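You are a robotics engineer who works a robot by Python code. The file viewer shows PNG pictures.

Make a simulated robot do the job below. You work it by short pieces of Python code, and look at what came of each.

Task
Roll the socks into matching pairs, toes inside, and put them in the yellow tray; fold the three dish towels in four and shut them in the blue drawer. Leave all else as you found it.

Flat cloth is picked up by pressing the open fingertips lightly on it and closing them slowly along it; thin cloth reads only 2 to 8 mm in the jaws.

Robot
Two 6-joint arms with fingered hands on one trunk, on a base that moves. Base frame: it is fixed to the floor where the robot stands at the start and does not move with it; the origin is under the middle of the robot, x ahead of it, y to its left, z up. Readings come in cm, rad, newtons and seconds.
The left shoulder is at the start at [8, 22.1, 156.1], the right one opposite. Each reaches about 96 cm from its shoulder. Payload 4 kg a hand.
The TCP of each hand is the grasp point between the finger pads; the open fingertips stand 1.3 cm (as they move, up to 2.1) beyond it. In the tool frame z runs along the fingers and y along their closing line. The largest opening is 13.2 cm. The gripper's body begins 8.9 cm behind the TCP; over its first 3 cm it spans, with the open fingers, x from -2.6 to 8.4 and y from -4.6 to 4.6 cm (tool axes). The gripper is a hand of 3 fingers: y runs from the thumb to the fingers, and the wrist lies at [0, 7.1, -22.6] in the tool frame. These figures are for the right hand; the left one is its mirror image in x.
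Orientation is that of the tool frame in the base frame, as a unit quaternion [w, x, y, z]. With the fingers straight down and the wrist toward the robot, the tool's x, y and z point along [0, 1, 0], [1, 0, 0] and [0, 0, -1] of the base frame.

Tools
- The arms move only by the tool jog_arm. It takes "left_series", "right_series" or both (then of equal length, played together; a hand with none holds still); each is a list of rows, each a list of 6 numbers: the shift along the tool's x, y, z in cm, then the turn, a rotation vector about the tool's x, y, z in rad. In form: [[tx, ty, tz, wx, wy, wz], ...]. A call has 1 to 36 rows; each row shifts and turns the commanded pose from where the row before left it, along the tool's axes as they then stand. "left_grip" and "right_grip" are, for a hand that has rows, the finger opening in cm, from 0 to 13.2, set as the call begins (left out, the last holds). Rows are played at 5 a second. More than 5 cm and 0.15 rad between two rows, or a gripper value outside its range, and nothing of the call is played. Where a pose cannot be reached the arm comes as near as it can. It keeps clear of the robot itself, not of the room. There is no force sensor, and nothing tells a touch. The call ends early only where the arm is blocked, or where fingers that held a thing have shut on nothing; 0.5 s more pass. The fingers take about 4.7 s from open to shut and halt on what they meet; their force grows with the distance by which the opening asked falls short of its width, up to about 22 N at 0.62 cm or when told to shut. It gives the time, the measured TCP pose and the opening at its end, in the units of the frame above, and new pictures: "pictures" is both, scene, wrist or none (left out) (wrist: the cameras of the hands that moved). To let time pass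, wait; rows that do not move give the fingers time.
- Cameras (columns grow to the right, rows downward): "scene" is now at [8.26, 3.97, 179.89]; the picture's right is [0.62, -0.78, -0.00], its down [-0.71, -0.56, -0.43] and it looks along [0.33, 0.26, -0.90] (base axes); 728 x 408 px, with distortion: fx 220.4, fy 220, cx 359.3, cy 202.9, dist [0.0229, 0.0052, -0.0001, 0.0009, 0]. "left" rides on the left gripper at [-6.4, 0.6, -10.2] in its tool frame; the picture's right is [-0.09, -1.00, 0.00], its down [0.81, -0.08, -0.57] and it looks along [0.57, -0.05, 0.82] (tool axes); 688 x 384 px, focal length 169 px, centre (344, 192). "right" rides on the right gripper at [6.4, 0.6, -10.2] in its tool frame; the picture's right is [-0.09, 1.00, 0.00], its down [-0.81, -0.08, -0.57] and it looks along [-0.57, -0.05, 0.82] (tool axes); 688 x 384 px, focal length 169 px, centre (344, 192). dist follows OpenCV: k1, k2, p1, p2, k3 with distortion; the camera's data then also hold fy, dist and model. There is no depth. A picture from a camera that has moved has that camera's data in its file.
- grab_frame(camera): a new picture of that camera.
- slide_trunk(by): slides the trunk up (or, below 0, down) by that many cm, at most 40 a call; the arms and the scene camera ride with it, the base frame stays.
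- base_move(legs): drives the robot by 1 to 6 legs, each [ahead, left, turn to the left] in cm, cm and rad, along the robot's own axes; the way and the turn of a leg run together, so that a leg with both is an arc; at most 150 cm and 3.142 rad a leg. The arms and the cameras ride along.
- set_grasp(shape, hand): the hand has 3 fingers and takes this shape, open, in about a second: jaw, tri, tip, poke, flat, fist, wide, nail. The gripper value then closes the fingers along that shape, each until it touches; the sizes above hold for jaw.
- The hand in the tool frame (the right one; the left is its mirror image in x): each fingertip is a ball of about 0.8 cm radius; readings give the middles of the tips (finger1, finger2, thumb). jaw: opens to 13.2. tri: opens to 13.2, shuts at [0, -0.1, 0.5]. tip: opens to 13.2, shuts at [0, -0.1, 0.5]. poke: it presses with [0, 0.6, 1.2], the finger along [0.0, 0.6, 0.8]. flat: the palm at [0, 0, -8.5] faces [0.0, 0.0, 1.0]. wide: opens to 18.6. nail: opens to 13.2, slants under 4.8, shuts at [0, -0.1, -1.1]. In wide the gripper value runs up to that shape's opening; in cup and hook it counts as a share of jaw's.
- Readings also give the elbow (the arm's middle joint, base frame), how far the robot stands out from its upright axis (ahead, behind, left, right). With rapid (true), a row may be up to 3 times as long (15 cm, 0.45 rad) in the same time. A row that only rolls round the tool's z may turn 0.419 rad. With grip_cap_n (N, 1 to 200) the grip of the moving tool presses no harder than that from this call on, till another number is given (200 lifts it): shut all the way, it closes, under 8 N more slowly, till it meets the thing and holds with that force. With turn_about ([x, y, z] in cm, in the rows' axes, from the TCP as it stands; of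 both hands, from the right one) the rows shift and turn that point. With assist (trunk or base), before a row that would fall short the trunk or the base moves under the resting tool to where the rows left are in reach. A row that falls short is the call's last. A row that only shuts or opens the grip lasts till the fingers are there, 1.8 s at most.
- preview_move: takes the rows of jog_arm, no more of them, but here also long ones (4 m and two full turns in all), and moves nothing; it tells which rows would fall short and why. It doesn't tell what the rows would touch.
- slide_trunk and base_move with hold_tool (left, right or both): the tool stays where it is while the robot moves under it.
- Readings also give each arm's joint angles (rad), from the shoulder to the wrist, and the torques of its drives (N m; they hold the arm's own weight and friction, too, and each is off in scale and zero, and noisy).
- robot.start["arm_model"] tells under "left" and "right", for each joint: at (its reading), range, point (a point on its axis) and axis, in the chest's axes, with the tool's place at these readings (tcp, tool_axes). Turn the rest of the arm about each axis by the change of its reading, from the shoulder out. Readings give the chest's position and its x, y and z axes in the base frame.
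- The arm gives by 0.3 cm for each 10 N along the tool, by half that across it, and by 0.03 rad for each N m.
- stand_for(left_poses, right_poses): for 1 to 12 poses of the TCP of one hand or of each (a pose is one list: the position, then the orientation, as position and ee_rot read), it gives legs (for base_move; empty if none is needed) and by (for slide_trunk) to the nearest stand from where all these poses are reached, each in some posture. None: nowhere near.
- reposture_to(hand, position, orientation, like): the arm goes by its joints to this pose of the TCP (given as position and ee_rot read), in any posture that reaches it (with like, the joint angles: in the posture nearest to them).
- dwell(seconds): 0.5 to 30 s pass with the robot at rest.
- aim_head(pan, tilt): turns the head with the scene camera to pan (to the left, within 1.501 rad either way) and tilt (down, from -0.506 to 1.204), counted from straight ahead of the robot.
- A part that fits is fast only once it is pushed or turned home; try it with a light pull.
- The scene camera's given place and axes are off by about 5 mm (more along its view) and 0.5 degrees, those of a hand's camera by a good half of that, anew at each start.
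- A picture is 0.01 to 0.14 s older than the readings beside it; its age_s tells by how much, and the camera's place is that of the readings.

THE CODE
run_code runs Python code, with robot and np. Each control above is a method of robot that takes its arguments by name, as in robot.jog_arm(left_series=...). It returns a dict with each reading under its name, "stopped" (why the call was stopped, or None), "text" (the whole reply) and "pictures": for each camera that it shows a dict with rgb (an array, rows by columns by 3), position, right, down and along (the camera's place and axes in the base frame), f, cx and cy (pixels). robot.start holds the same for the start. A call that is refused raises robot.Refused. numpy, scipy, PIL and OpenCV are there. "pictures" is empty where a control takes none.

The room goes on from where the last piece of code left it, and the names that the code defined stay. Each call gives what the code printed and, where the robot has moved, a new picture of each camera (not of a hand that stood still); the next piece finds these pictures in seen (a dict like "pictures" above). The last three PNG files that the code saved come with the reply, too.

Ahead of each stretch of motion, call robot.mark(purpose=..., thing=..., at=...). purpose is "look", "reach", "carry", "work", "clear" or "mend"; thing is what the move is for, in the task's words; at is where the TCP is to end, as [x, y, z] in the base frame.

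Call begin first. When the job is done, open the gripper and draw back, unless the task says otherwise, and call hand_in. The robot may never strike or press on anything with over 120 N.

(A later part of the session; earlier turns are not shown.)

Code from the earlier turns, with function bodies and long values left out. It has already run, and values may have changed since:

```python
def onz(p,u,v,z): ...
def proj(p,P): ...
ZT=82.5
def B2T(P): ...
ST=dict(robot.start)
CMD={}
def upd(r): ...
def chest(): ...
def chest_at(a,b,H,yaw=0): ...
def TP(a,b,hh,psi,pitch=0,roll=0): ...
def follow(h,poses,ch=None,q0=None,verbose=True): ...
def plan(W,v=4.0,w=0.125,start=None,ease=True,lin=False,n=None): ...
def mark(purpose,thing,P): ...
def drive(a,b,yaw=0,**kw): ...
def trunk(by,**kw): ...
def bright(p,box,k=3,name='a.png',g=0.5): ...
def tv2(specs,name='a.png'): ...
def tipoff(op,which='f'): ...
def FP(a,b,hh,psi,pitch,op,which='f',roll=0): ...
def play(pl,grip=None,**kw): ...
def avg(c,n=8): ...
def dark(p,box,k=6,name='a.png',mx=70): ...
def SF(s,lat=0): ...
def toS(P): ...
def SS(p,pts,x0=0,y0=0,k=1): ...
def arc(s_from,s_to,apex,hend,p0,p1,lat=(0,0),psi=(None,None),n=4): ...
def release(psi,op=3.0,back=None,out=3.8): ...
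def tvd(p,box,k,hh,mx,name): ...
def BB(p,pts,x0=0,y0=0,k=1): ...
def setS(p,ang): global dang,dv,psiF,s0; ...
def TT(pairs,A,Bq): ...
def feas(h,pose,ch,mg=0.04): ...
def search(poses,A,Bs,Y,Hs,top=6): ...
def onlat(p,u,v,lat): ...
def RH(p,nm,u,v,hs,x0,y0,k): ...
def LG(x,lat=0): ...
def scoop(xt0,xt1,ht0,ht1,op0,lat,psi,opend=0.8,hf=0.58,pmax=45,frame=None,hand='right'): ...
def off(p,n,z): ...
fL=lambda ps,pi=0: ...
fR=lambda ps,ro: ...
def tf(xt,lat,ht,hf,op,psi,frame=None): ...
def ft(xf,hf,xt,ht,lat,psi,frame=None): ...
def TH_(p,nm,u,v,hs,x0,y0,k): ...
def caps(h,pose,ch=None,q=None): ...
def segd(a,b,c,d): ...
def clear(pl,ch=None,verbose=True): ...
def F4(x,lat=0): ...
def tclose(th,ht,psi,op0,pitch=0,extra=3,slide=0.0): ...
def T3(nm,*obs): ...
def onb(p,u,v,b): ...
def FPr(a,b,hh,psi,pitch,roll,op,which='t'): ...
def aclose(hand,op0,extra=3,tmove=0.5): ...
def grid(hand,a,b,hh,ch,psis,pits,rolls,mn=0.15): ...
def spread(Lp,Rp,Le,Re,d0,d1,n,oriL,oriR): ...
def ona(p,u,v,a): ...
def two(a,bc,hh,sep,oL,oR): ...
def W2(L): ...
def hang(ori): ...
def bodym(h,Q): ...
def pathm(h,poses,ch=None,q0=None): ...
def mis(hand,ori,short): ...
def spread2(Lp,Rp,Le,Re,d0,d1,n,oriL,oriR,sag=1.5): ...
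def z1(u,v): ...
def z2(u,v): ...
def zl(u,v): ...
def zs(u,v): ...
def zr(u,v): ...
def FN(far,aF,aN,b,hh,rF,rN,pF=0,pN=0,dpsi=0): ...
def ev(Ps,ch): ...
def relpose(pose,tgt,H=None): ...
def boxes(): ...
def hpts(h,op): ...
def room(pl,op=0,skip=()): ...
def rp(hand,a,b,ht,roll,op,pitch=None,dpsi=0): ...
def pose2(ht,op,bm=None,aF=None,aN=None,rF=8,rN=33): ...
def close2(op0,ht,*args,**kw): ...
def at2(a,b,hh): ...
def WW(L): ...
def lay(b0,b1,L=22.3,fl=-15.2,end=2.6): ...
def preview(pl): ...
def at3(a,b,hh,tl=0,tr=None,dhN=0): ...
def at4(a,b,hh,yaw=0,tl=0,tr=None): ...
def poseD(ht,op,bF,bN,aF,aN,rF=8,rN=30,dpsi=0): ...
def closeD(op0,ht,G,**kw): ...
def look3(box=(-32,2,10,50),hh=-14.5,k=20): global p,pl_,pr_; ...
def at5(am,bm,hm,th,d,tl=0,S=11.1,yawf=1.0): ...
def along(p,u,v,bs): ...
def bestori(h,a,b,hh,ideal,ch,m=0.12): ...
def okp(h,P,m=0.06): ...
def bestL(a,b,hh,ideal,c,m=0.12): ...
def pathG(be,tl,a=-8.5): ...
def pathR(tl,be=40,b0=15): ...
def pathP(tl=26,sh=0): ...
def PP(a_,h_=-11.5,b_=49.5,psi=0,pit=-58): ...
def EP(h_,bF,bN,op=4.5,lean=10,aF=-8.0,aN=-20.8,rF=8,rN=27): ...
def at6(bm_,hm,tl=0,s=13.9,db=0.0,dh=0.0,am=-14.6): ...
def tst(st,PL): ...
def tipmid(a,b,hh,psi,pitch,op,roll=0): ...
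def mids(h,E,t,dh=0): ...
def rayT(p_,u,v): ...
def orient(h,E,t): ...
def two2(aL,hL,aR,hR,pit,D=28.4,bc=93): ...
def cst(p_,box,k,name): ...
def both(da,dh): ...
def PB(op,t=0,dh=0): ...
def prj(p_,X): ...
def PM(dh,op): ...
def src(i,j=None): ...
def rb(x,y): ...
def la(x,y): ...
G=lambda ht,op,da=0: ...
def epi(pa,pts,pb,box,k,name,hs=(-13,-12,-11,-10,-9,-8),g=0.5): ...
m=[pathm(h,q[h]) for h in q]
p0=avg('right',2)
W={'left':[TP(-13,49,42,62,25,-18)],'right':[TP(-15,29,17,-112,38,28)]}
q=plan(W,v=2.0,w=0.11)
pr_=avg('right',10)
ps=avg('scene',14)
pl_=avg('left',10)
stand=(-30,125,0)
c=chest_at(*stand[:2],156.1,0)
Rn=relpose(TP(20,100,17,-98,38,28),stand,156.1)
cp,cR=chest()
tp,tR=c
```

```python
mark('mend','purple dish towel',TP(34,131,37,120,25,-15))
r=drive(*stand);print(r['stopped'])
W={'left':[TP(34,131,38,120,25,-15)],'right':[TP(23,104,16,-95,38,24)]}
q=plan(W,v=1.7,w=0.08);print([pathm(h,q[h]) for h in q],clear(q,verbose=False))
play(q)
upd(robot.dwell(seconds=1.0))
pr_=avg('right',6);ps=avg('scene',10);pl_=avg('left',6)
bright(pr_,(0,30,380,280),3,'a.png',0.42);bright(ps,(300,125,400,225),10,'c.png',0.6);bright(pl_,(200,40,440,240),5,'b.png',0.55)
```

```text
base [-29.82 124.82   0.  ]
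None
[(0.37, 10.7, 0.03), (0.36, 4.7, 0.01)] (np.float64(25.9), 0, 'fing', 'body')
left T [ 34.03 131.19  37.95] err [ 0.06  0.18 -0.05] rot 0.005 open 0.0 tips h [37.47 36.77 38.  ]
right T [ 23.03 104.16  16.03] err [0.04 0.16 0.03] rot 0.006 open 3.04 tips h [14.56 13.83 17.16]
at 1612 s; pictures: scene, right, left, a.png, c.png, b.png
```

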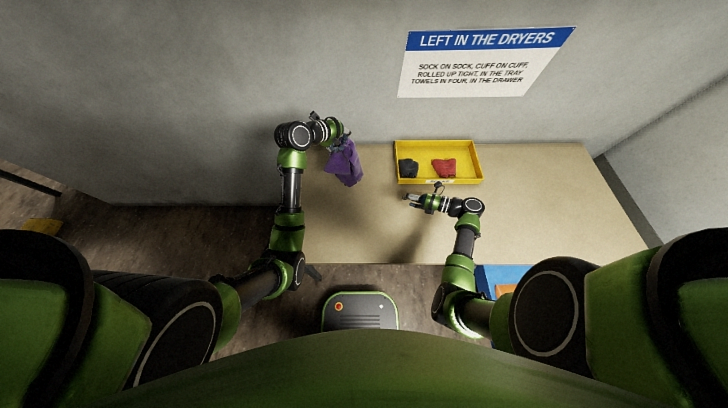

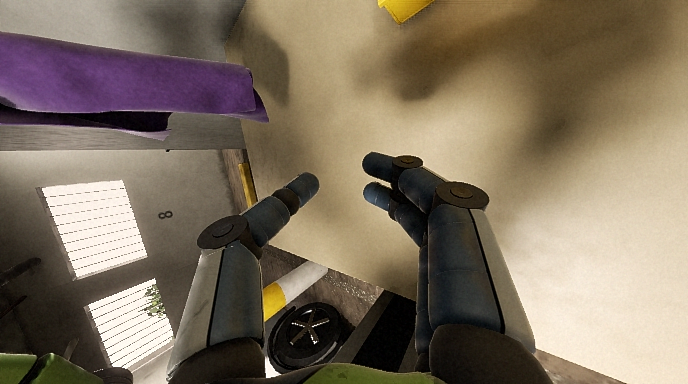

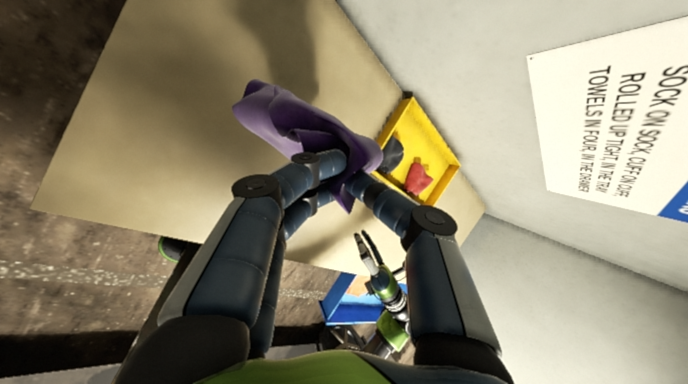

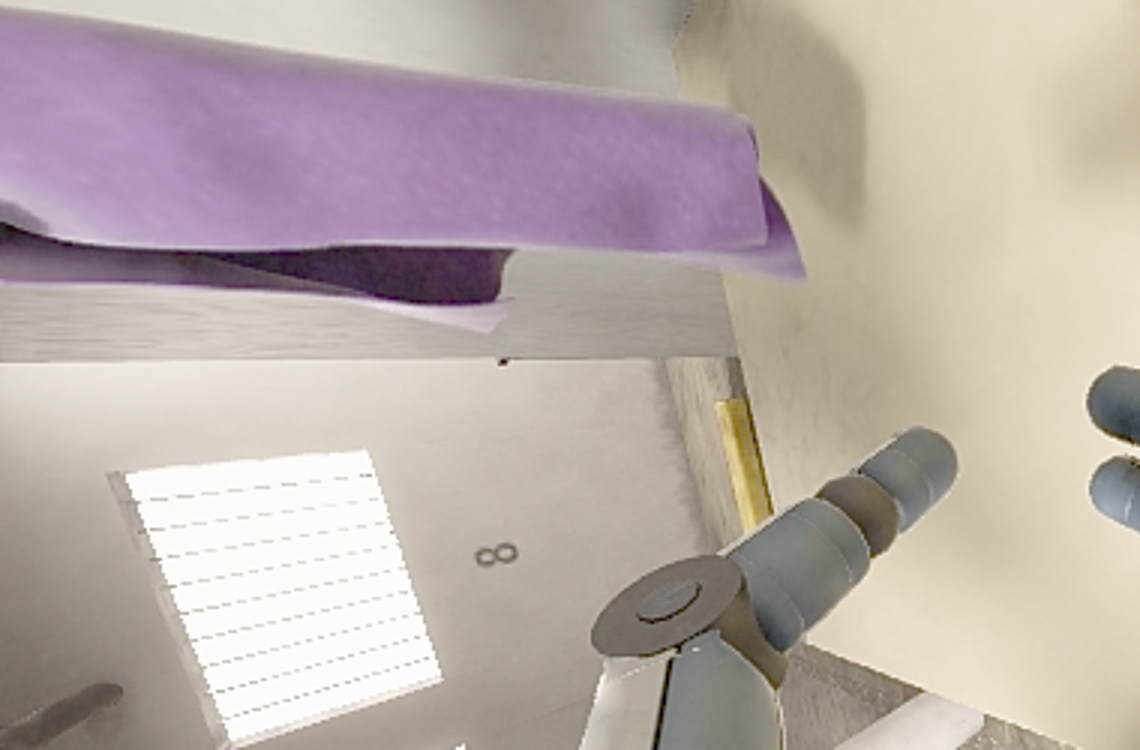

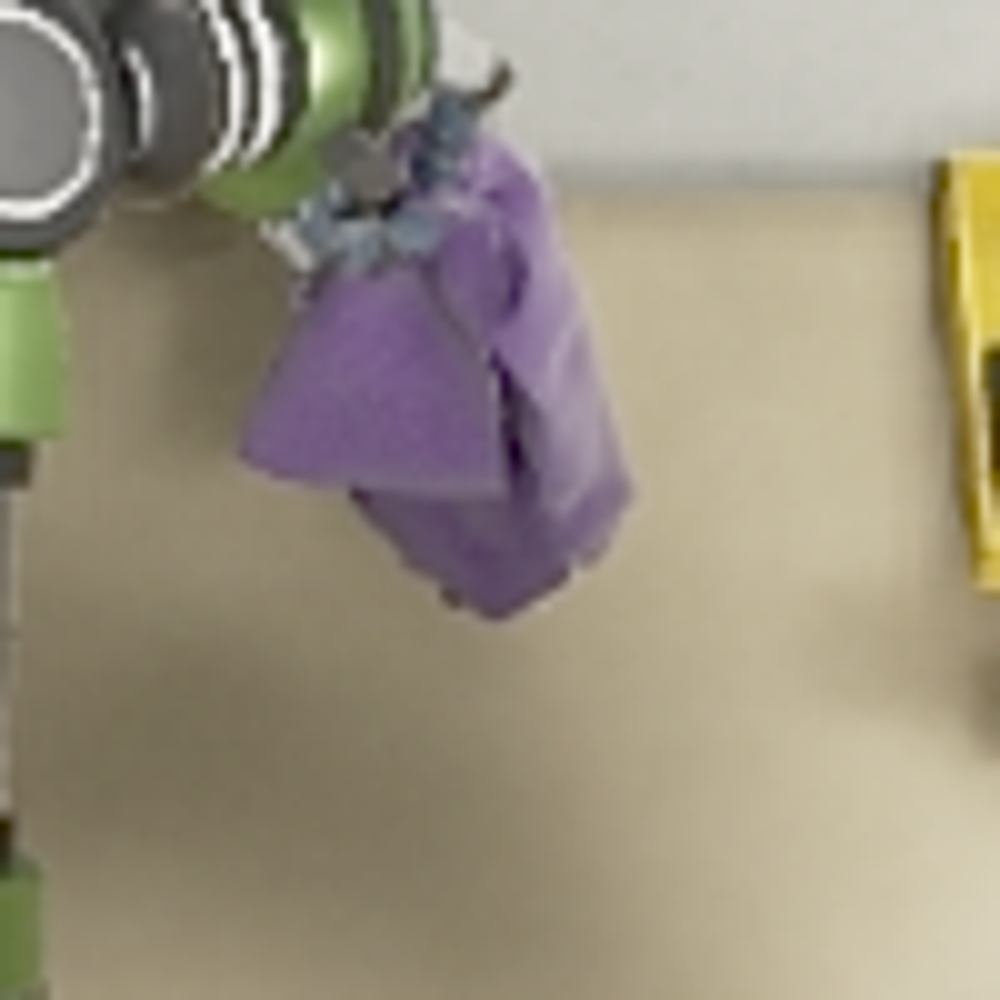

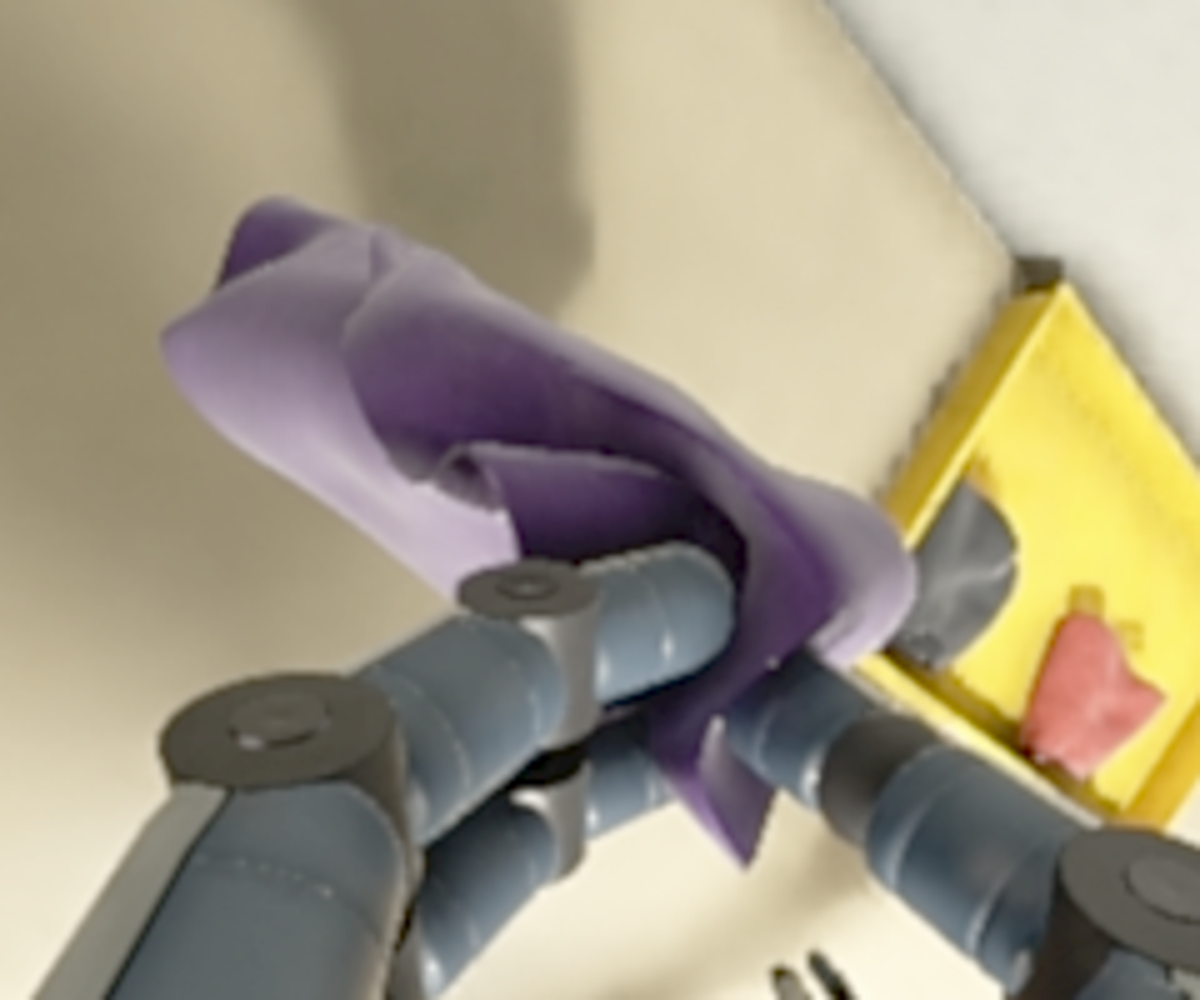

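```python
T3('bottom tip',(pr_,268.3,122.3),(ps,350,186.8));T3('spine bottom',(pr_,255,111.5),(ps,359,181.5));T3('spine far',(pr_,250,70),(ps,363,174))
T3('flap corner',(pr_,170.5,130),(ps,350.5,174.5));T3('flap lobe',(pl_,232.5,108),(ps,324.5,170.5))
W=[TP(20,132,38,118,22,-15),TP(9,132.5,36.5,116,20,-15),TP(11.5,133,31,116,18,-12),TP(20,133,22,116,14,-6),TP(31,133,11.5,116,8,2),TP(39.5,133,4,116,4,8)]
q=plan({'left':W},v=[2.4,2,1.6,1.8,1.8,1.5],w=0.08);print(len(q['left']),pathm('left',q['left']),clear(q,verbose=False),room(q,0))
```

```text
bottom tip [ 35. 129.   7.] [0.3 0.3]
spine bottom [ 35.1 124.7  11.3] [0.18 0.18]
spine far [ 39.8 122.7  11.5] [0.7 0.7]
flap corner [ 32.3 128.2  21.4] [0.3 0.3]
flap lobe [ 34.6 139.8  20.4] [0.47 0.47]
no ik 36
no ik 37
no ik 38
no ik 39
40 (-9, -9, 9) (np.float64(24.9), 26, 'fing', 'fing') [('left', (2.8, 39, 'tip', 'top'))]
at 1612 s; pictures: none, as the robot has not moved
```

```python
W=[TP(20,132,37,118,22,-15),TP(8,132.5,33.5,116,20,-15),TP(10.5,133,28.5,116,18,-14),TP(19,133,20.5,114,14,-12),TP(29.5,133,11,112,10,-12),TP(37.5,133,4.2,110,8,-14)]
q=plan({'left':W},v=[2.2,1.8,1.4,1.7,1.7,1.4],w=0.08);m=pathm('left',q['left']);print(len(q['left']),m,clear(q,verbose=False),room(q,0));assert m[0]>0.03
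mark('mend','purple dish towel',W[-1])
play(q)
pr_=avg('right',6);ps=avg('scene',10);pl_=avg('left',6)
bright(pr_,(130,0,430,260),4,'a.png',0.45);tv2([(ps,(-4,48,108,156),20,0.5,0.6)],'c.png');bright(pl_,(200,60,560,330),3,'b.png',0.55)
```

```text
42 (0.03, 3.0, 0.13) (np.float64(24.6), 28, 'fing', 'fing') [('left', (2.9, 41, 'tip', 'top'))]
Traceback (most recent call last):
  File "code553", line 2, in <module>
    q=plan({'left':W},v=[2.2,1.8,1.4,1.7,1.7,1.4],w=0.08);m=pathm('left',q['left']);print(len(q['left']),m,clear(q,verbose=False),room(q,0));assert m[0]>0.03
                                                                                                                                                    ^^^^^^^^^
AssertionError
at 1612 s; pictures: none, as the robot has not moved
```

```python
W=[TP(20,132,37,118,22,-15),TP(7.5,132.5,33.5,116,20,-15),TP(10,133,28.5,116,18,-14),TP(18.5,133,20.5,114,14,-13),TP(28.5,133,11,110,10,-15),TP(36,133,4.4,106,8,-20)]
q=plan({'left':W},v=[2.4,2.0,1.5,1.8,1.8,1.5],w=0.08);m=pathm('left',q['left']);print(len(q['left']),m,clear(q,verbose=False),room(q,0));assert m[0]>0.1
mark('mend','purple dish towel',W[-1])
play(q)
pr_=avg('right',6);ps=avg('scene',10);pl_=avg('left',6)
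bright(pr_,(130,0,430,260),4,'a.png',0.45);tv2([(ps,(-4,48,108,156),20,0.5,0.6)],'c.png');bright(pl_,(200,60,560,330),3,'b.png',0.55)
```

```text
38 (0.02, 3.0, 0.11) (np.float64(24.3), 30, 'body', 'fing') [('left', (3.0, 37, 'tip', 'top'))]
Traceback (most recent call last):
  File "code554", line 2, in <module>
    q=plan({'left':W},v=[2.4,2.0,1.5,1.8,1.8,1.5],w=0.08);m=pathm('left',q['left']);print(len(q['left']),m,clear(q,verbose=False),room(q,0));assert m[0]>0.1
                                                                                                                                                    ^^^^^^^^
AssertionError
at 1612 s; pictures: none, as the robot has not moved
```

```python
Q=follow('left',q['left']);print(Q[::3].round(2))
```

```text
left n 38 margins [1.65 0.69 0.02 1.88 0.69 0.69] maxstep 0.11 end [-0.13  0.39  0.82  0.98 -0.76  1.28] min|q6| 0.76
[[-0.12  0.23  1.97  0.69 -1.24  2.28]
 [-0.13  0.06  2.19  0.67 -1.3   2.31]
 [-0.15 -0.11  2.36  0.65 -1.32  2.31]
 [-0.19 -0.33  2.51  0.63 -1.26  2.29]
 [-0.22 -0.47  2.54  0.64 -1.18  2.23]
 [-0.18 -0.43  2.4   0.67 -1.15  2.15]
 [-0.17 -0.34  2.24  0.69 -1.14  2.08]
 [-0.15 -0.23  2.06  0.71 -1.13  2.02]
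 [-0.14 -0.12  1.86  0.73 -1.09  1.93]
 [-0.14 -0.01  1.64  0.75 -1.04  1.82]
 [-0.13  0.11  1.4   0.79 -0.97  1.7 ]
 [-0.13  0.22  1.16  0.85 -0.88  1.53]
 [-0.13  0.36  0.87  0.96 -0.78  1.32]]
at 1612 s; pictures: none, as the robot has not moved
```

```python
W=[TP(20,132,37,118,22,-9),TP(8,132.5,33.5,116,20,-2),TP(10.5,133,28.5,116,18,-3),TP(19,133,20.5,114,14,-8),TP(29,133,11,110,10,-14),TP(36.5,133,4.4,106,8,-19)]
q=plan({'left':W},v=[2.4,2.0,1.5,1.8,1.8,1.5],w=0.08);m=pathm('left',q['left']);print(len(q['left']),m,clear(q,verbose=False),room(q,0));assert m[0]>0.06
mark('mend','purple dish towel',W[-1])
play(q)
pr_=avg('right',6);ps=avg('scene',10);pl_=avg('left',6)
bright(pr_,(130,0,430,260),4,'a.png',0.45);tv2([(ps,(-4,48,108,156),20,0.5,0.6)],'c.png');bright(pl_,(200,60,560,330),3,'b.png',0.55)
```

```text
38 (0.1, 3.0, 0.11) (np.float64(24.5), 30, 'body', 'fing') [('left', (3.0, 37, 'tip', 'top'))]
left T [ 36.54 133.05   4.4 ] err [0.04 0.05 0.  ] rot 0.005 open 0.0 tips h [4.17 3.31 4.18]
at 1622 s; pictures: scene, left, a.png, c.png, b.png
```

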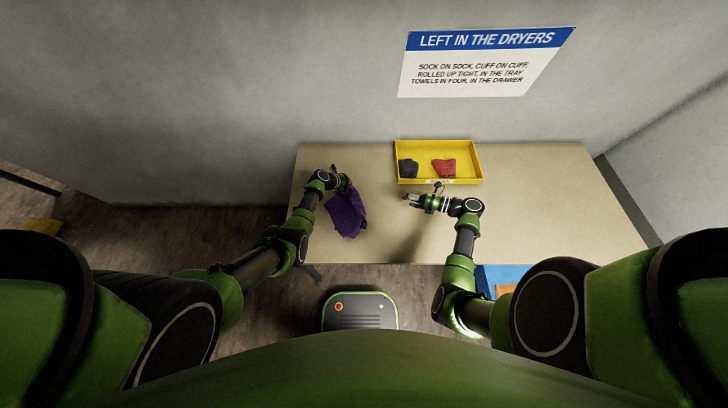

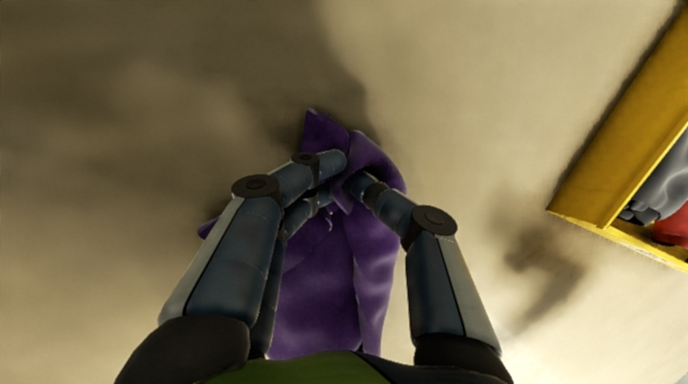

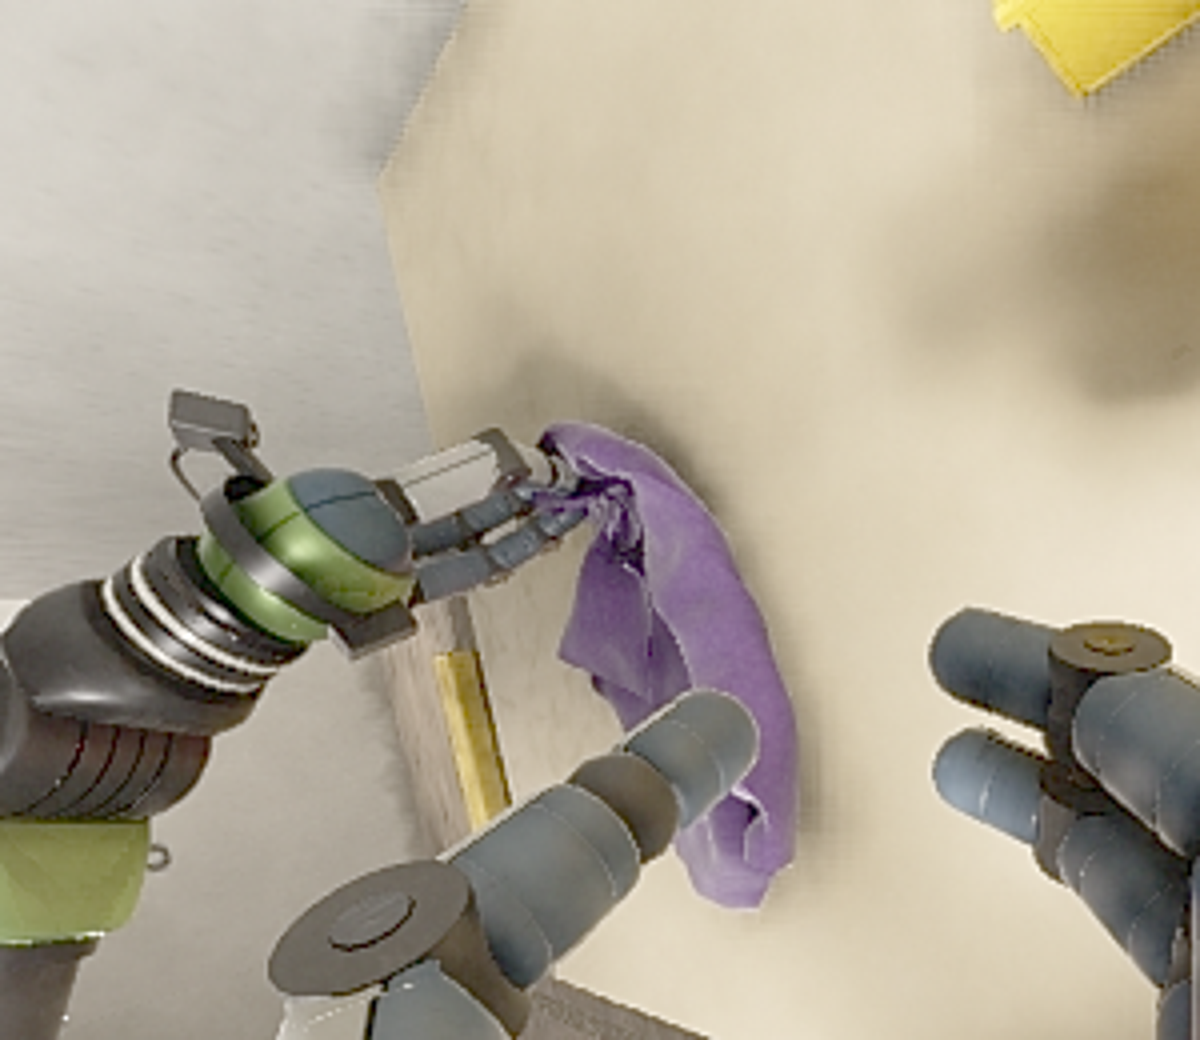

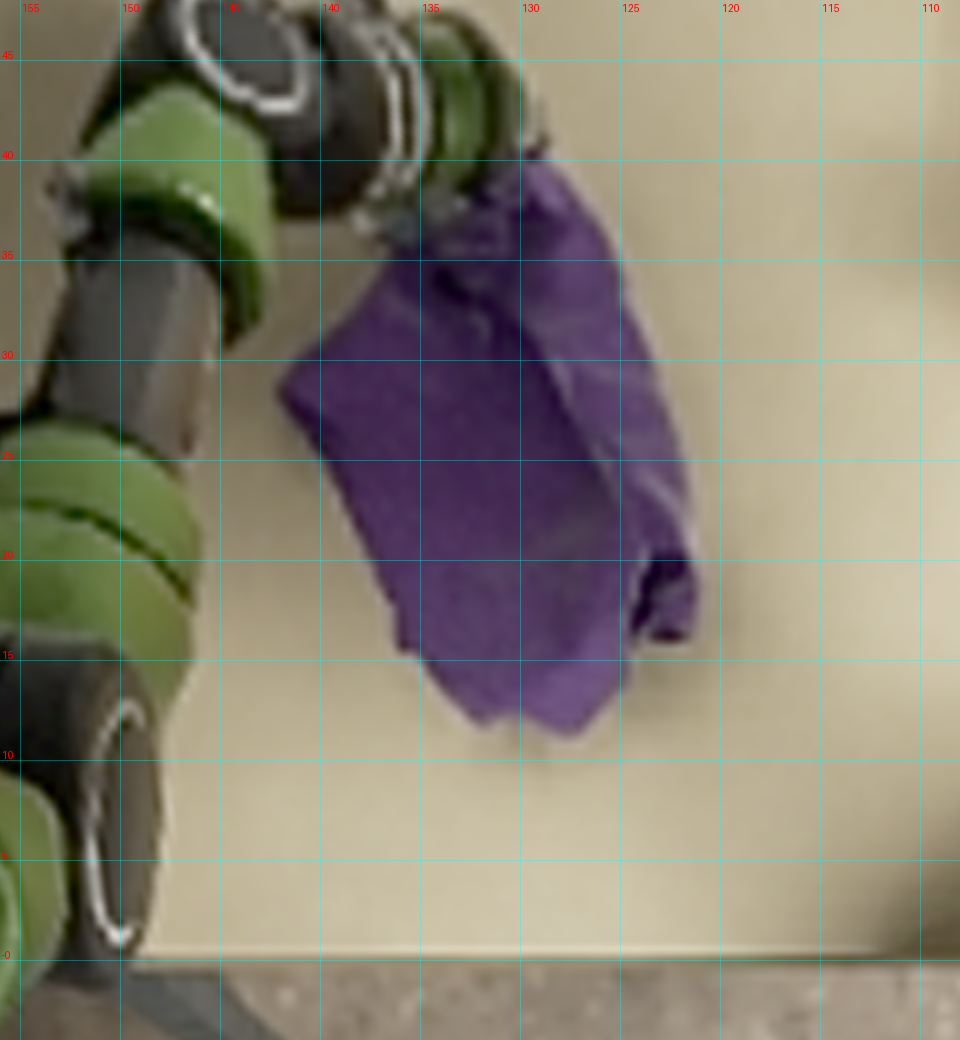

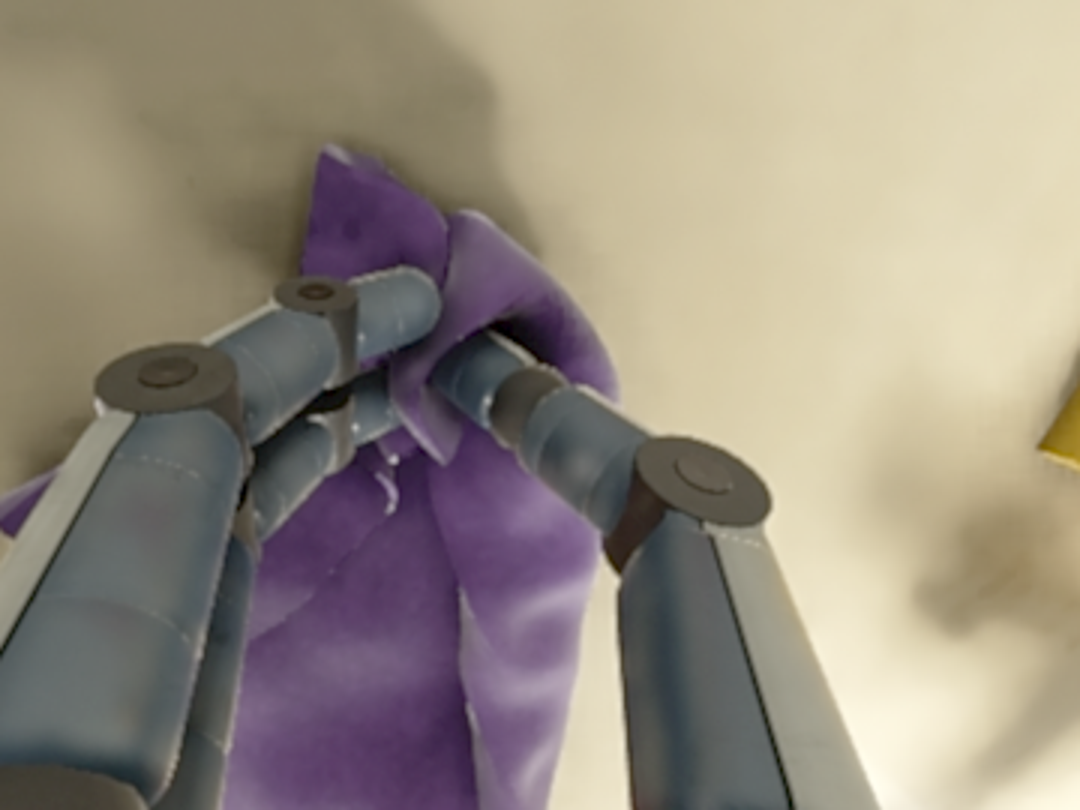

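```python
mark('mend','purple dish towel',TP(24,140,10,95,6,-10))
play(plan({'left':[TP(36.6,133.2,4.8,106,8,-19)]},n=6,ease=False),grip={'left':3.4})
W={'left':[TP(36.3,134,9,105,8,-18),TP(30,138,12,100,8,-14),TP(24,141,11,95,8,-10)],'right':[TP(22,107,15,-94,32,20),TP(20,111,13,-92,24,15),TP(18,114,11,-90,18,10)]}
q=plan(W,v=[1.6,2.4,2.0],w=0.09);print([pathm(h,q[h]) for h in q],clear(q,verbose=False))
play(q,grip={'left':3.4,'right':3.4})
pr_=avg('right',10);ps=avg('scene',10);pl_=avg('left',10)
bright(pr_,(140,0,400,240),5,'b.png',0.42);tv2([(pl_,(6,44,116,148),22,1.5,0.45),(pr_,(6,44,116,148),22,1.5,0.45)],'c.png');bright(pl_,(300,20,560,280),4,'a.png',0.45)
```

```text
left T [ 36.72 133.34   4.78] err [ 0.14  0.12 -0.02] rot 0.005 open 3.54 tips h [4.29 3.56 4.79]
[(0.58, 8.9, 0.11), (0.44, 3.7, 0.04)] (np.float64(22.7), 10, 'fing', 'fing')
left T [ 24.11 141.17  11.01] err [0.13 0.16 0.01] rot 0.005 open 3.54 tips h [10.34  9.97 10.98]
right T [ 18.03 114.28  11.02] err [0.06 0.28 0.02] rot 0.003 open 3.41 tips h [10.01  9.53 11.46]
at 1627 s; pictures: scene, right, left, b.png, c.png, a.png
```

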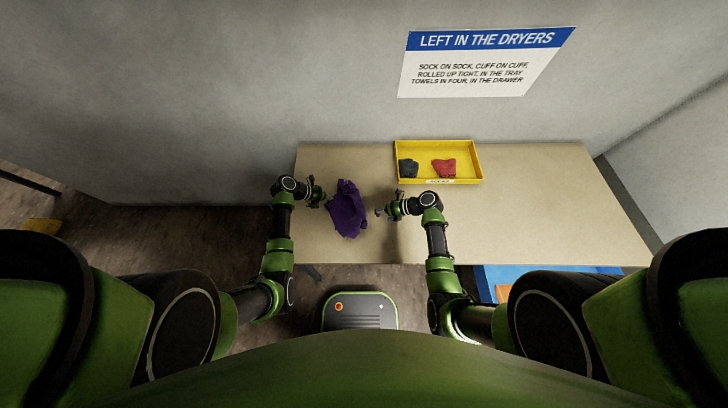

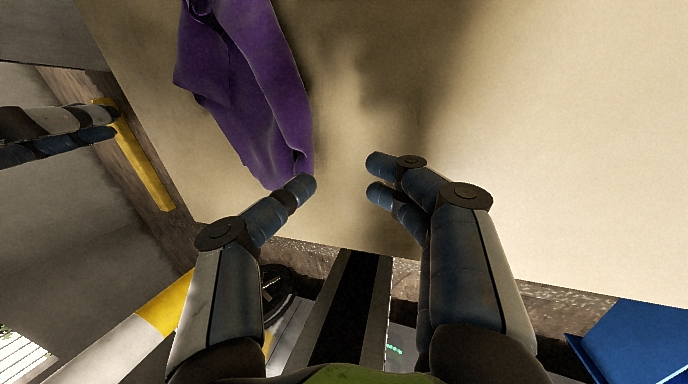

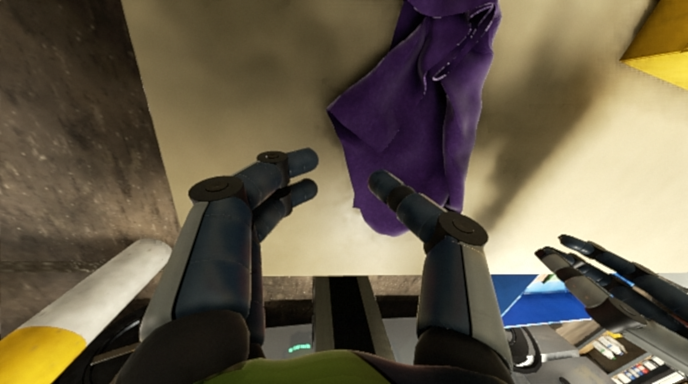

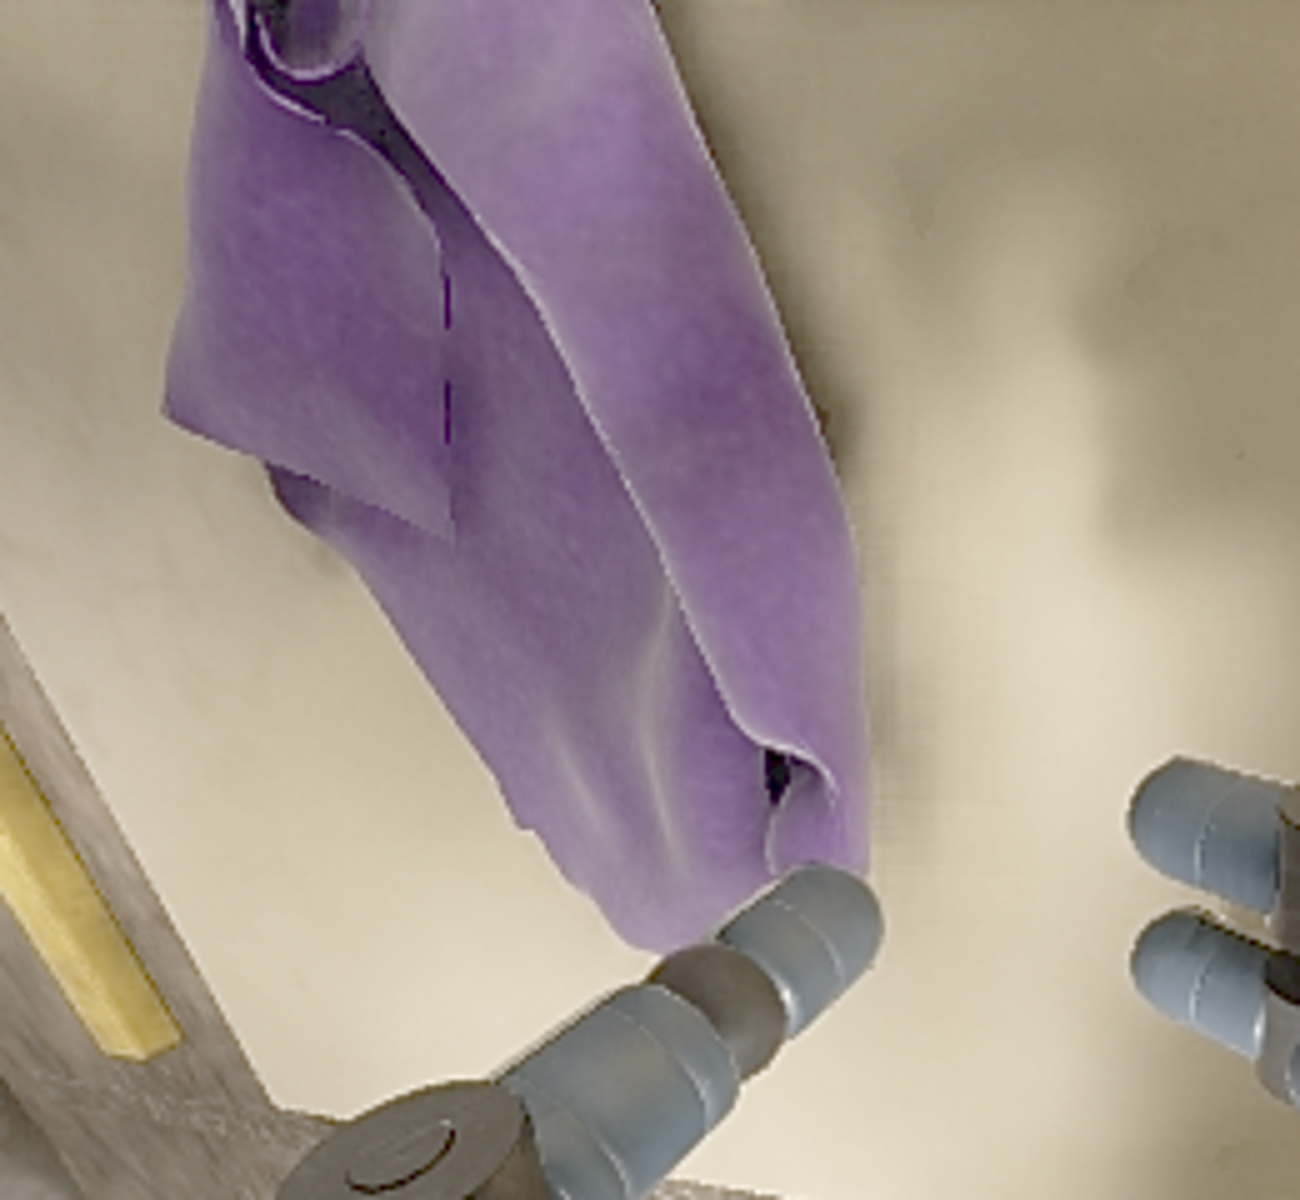

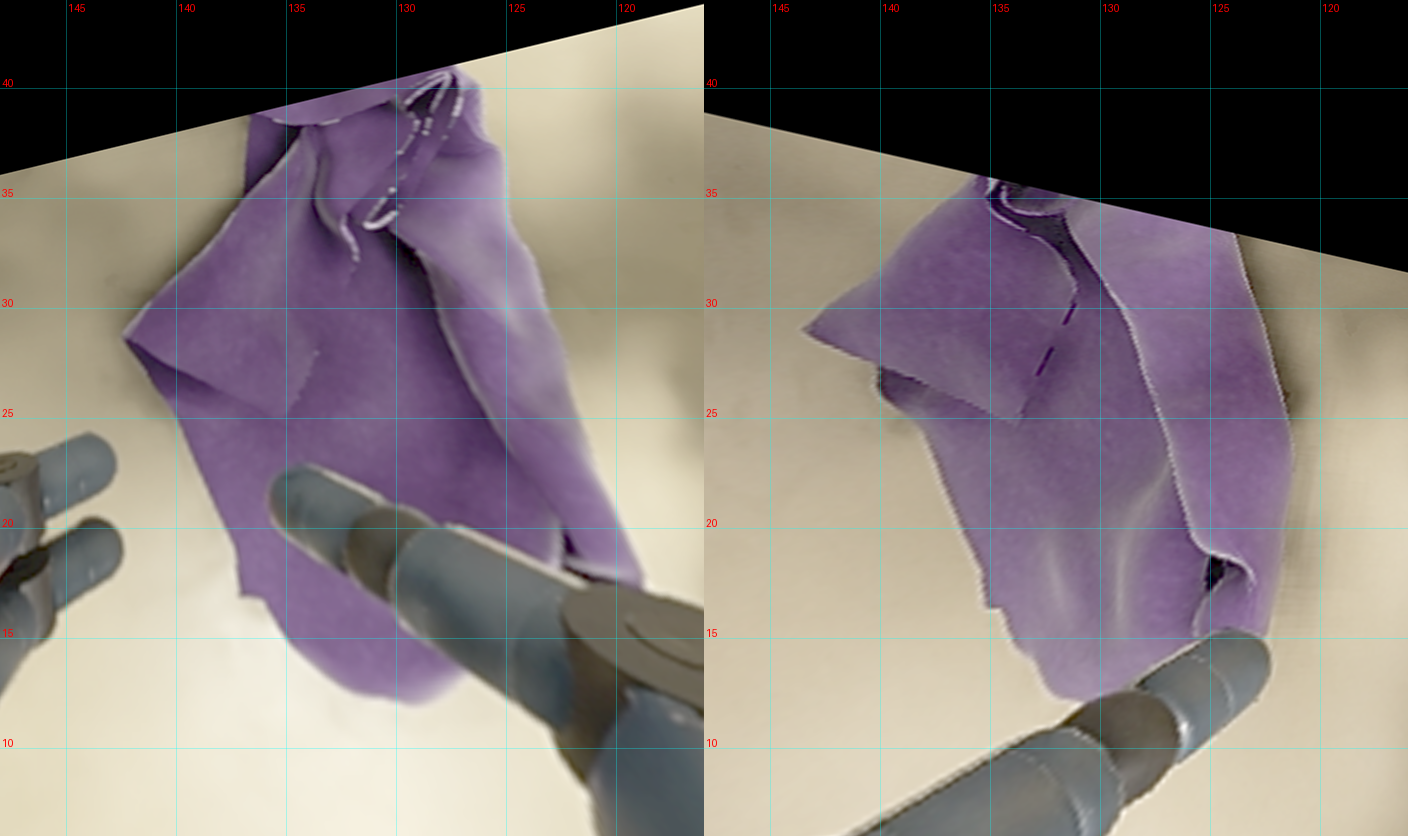

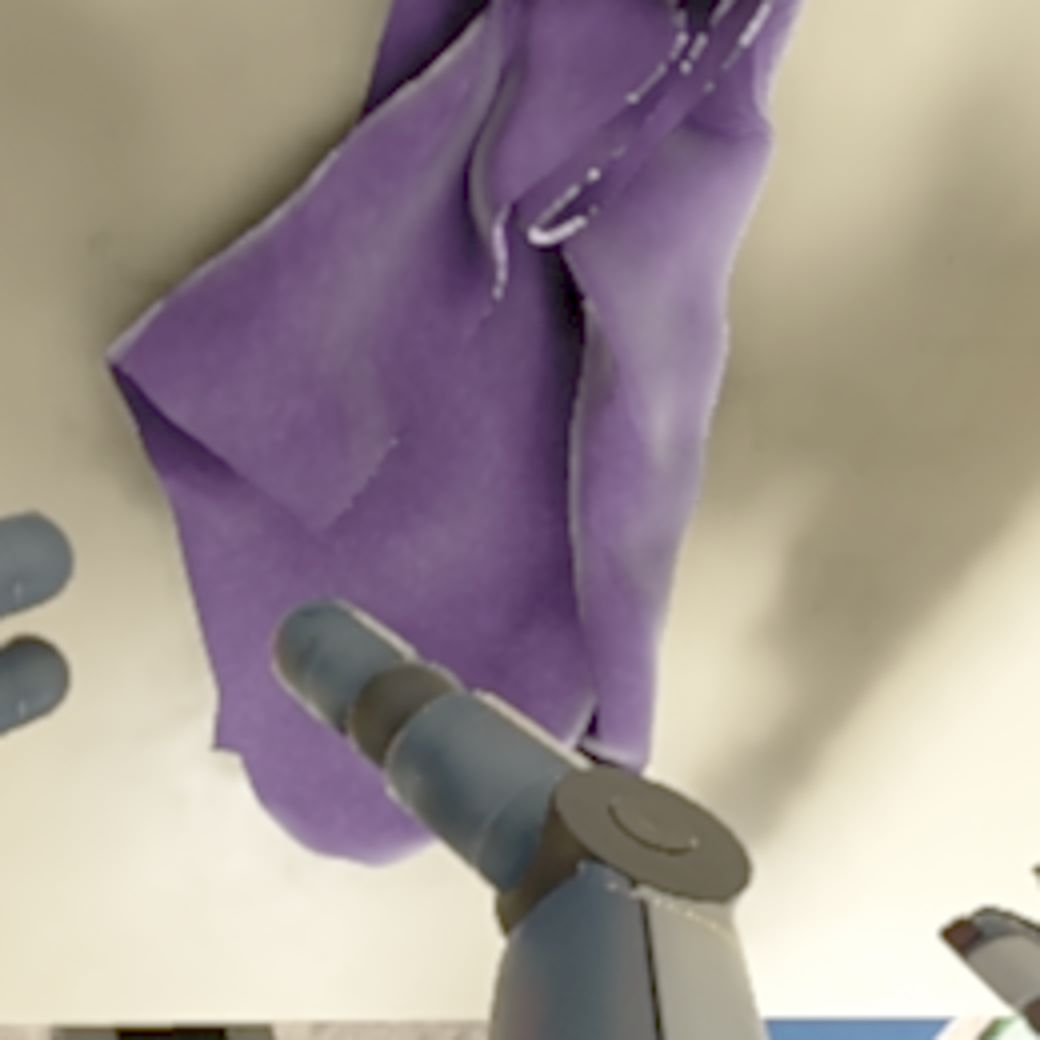

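```python
C=T3('corner',(pr_,230.6,108.2),(pl_,380,152.5));T3('apex',(pr_,172.6,82.4),(pl_,326.8,109.5));T3('step',(pr_,243.5,165.5),(pl_,353.3,207))
T3('long edge bend',(pr_,227.5,48),(pl_,424.5,94))
T3('U edge',(pr_,195,98),(pl_,342,142))
for nm,(u,v) in dict(e1=(200,95),e2=(215,101),l1=(229.6,80),l2=(229.4,60)).items():
    print(nm,[(hh,np.round(proj(pl_,onz(pr_,u,v,ZT+hh))[0][:2]).tolist(),B2T(onz(pr_,u,v,ZT+hh)).round(1).tolist()[:2]) for hh in (0.5,1,1.5,2)])
ps=avg('scene',24);tv2([(ps,(6,48,116,148),24,1.5,0.45)],'c.png')
cst(pl_,(320,40,450,170),8,'a.png')
ch=chest()
for psi in (-110,-120,-135): print(psi,[(ro,round(float(feas('right',TP(27,135,1.3,psi,0,ro),ch)),2)) for ro in (0,8,16)])
```

```text
corner [ 24.8 134.8   0.6] [0.06 0.06]
apex [ 28.7 142.4   2.1] [0.06 0.06]
step [ 16.  136.6   0.3] [0.1 0.1]
long edge bend [ 31.7 131.6   1. ] [0.58 0.58]
U edge [ 26.1 140.    1.6] [0.51 0.51]
e1 [(0.5, [343.0, 128.0], [27.0, 140.1]), (1, [349.0, 130.0], [26.9, 139.4]), (1.5, [356.0, 133.0], [26.8, 138.7]), (2, [362.0, 135.0], [26.7, 138.0])]
e2 [(0.5, [362.0, 141.0], [25.9, 137.5]), (1, [368.0, 143.0], [25.9, 136.9]), (1.5, [374.0, 145.0], [25.8, 136.2]), (2, [380.0, 147.0], [25.7, 135.6])]
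l1 [(0.5, [396.0, 129.0], [28.0, 133.4]), (1, [402.0, 131.0], [27.9, 132.8]), (1.5, [407.0, 133.0], [27.8, 132.3]), (2, [413.0, 136.0], [27.7, 131.7])]
l2 [(0.5, [409.0, 113.0], [30.1, 132.4]), (1, [414.0, 115.0], [29.9, 131.8]), (1.5, [420.0, 118.0], [29.7, 131.3]), (2, [426.0, 120.0], [29.5, 130.8])]
-110 [(0, -9.0), (8, 0.01), (16, 0.16)]
-120 [(0, -9.0), (8, 0.04), (16, 0.09)]
-135 [(0, -0.06), (8, 0.01), (16, -0.35)]
at 1627 s; pictures: c.png, a.png
```

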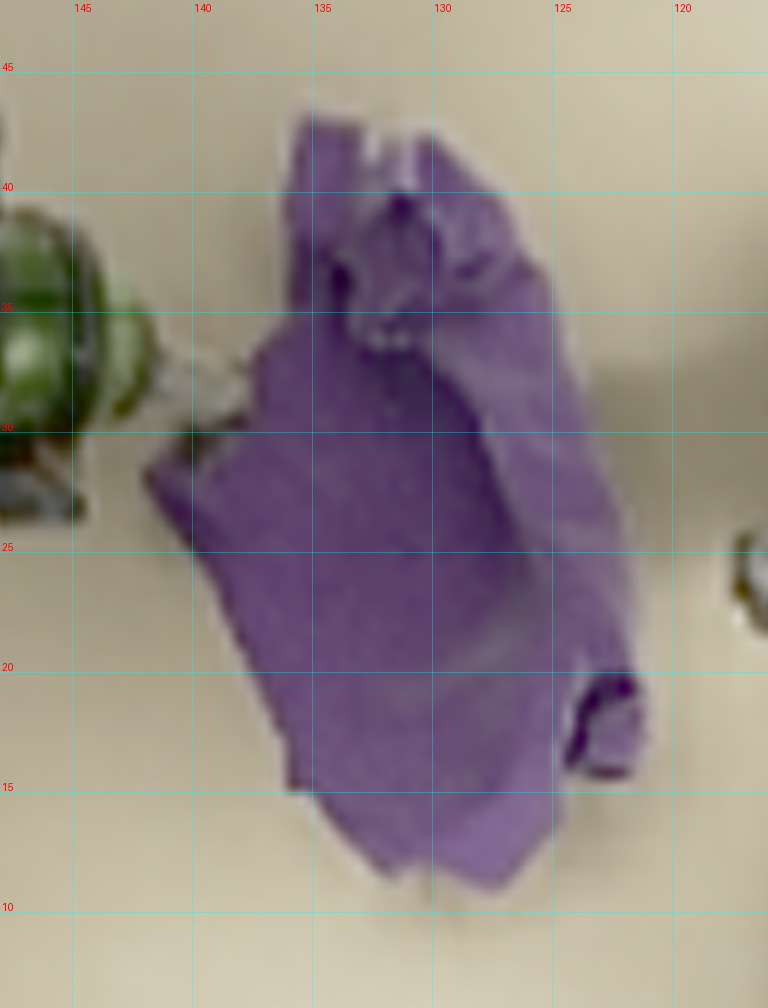

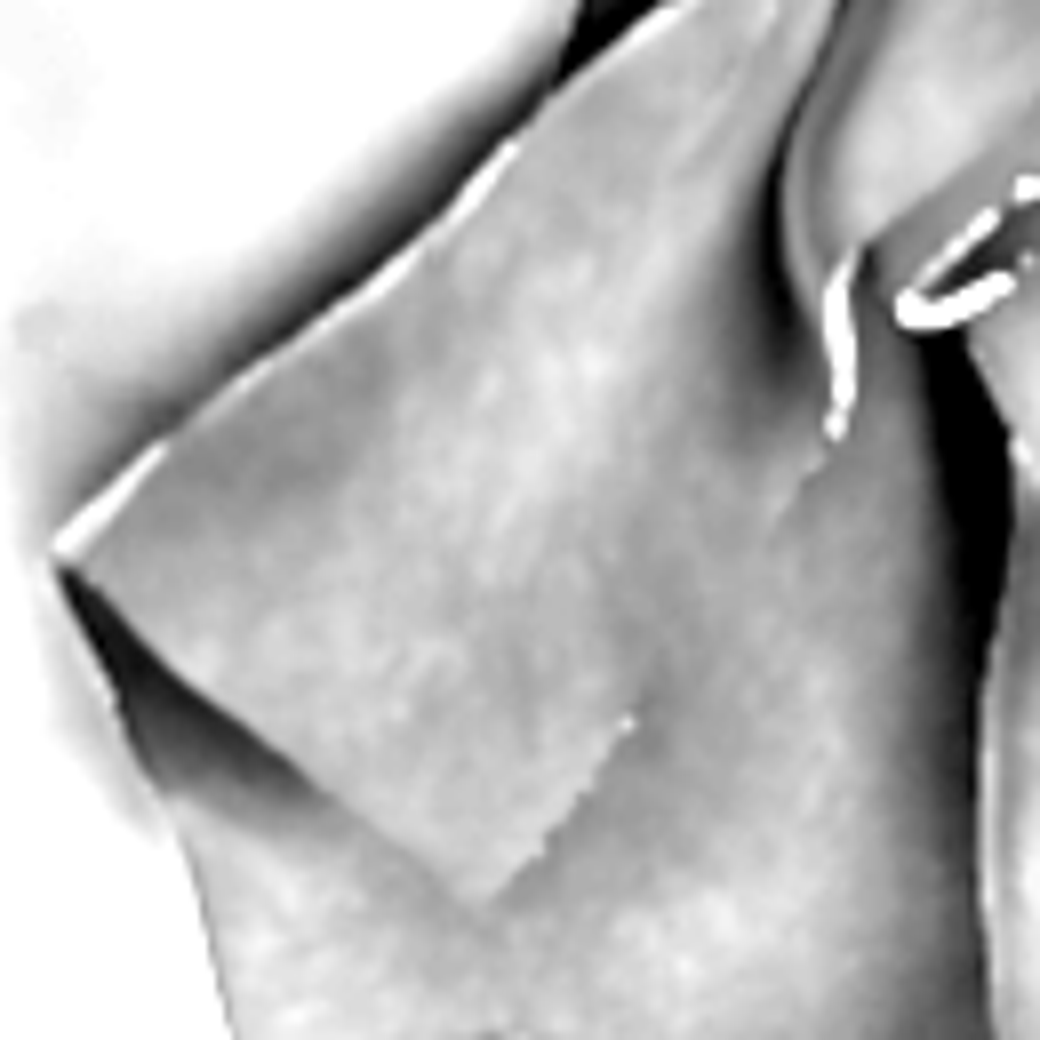

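```python
bright(ps,(270,240,420,335),8,'a.png',0.5)
for uv in ((304,265),(321,279),(322,300),(360,291),(398,305)): print(uv,B2T(onz(ps,*uv,0)).round(0),B2T(onz(ps,*uv,25)).round(0))
print(ST['stands out'])
PL=rp('left',40.5,134,0.3,16,2.4);PR=tipmid(29.3,140.3,1.0,-134,0,4.2,14)
res=[]
for a in (-30,-26,-22):
    for b in (130,136,142):
        for H in (156.1,150,144):
            c=chest_at(a,b,H,0);m,cl=ev([{'left':PL,'right':PR}],c);res.append((round(float(m),2),float(cl),a,b,H))
print([r for r in res if r[0]>0.05])
```

```text
(304, 265) [ 16. 169. -82.] [ 11. 163. -58.]
(321, 279) [  5. 154. -82.] [  1. 150. -58.]
(322, 300) [-10. 152. -82.] [-11. 149. -58.]
(360, 291) [ -4. 124. -82.] [ -6. 124. -58.]
(398, 305) [-13.  96. -82.] [-14. 100. -58.]
[60.0, 29.0, 32.0, 30.0]
[(0.08, -5.2, -30, 130, 144), (0.15, -4.4, -30, 136, 144), (0.08, -3.2, -26, 136, 150), (0.16, -5.6, -26, 136, 144), (0.31, -4.8, -26, 142, 144), (0.07, -4.4, -22, 136, 150), (0.09, -6.3, -22, 136, 144), (0.23, -3.6, -22, 142, 150), (0.25, -5.6, -22, 142, 144)]
at 1627 s; pictures: a.png
```

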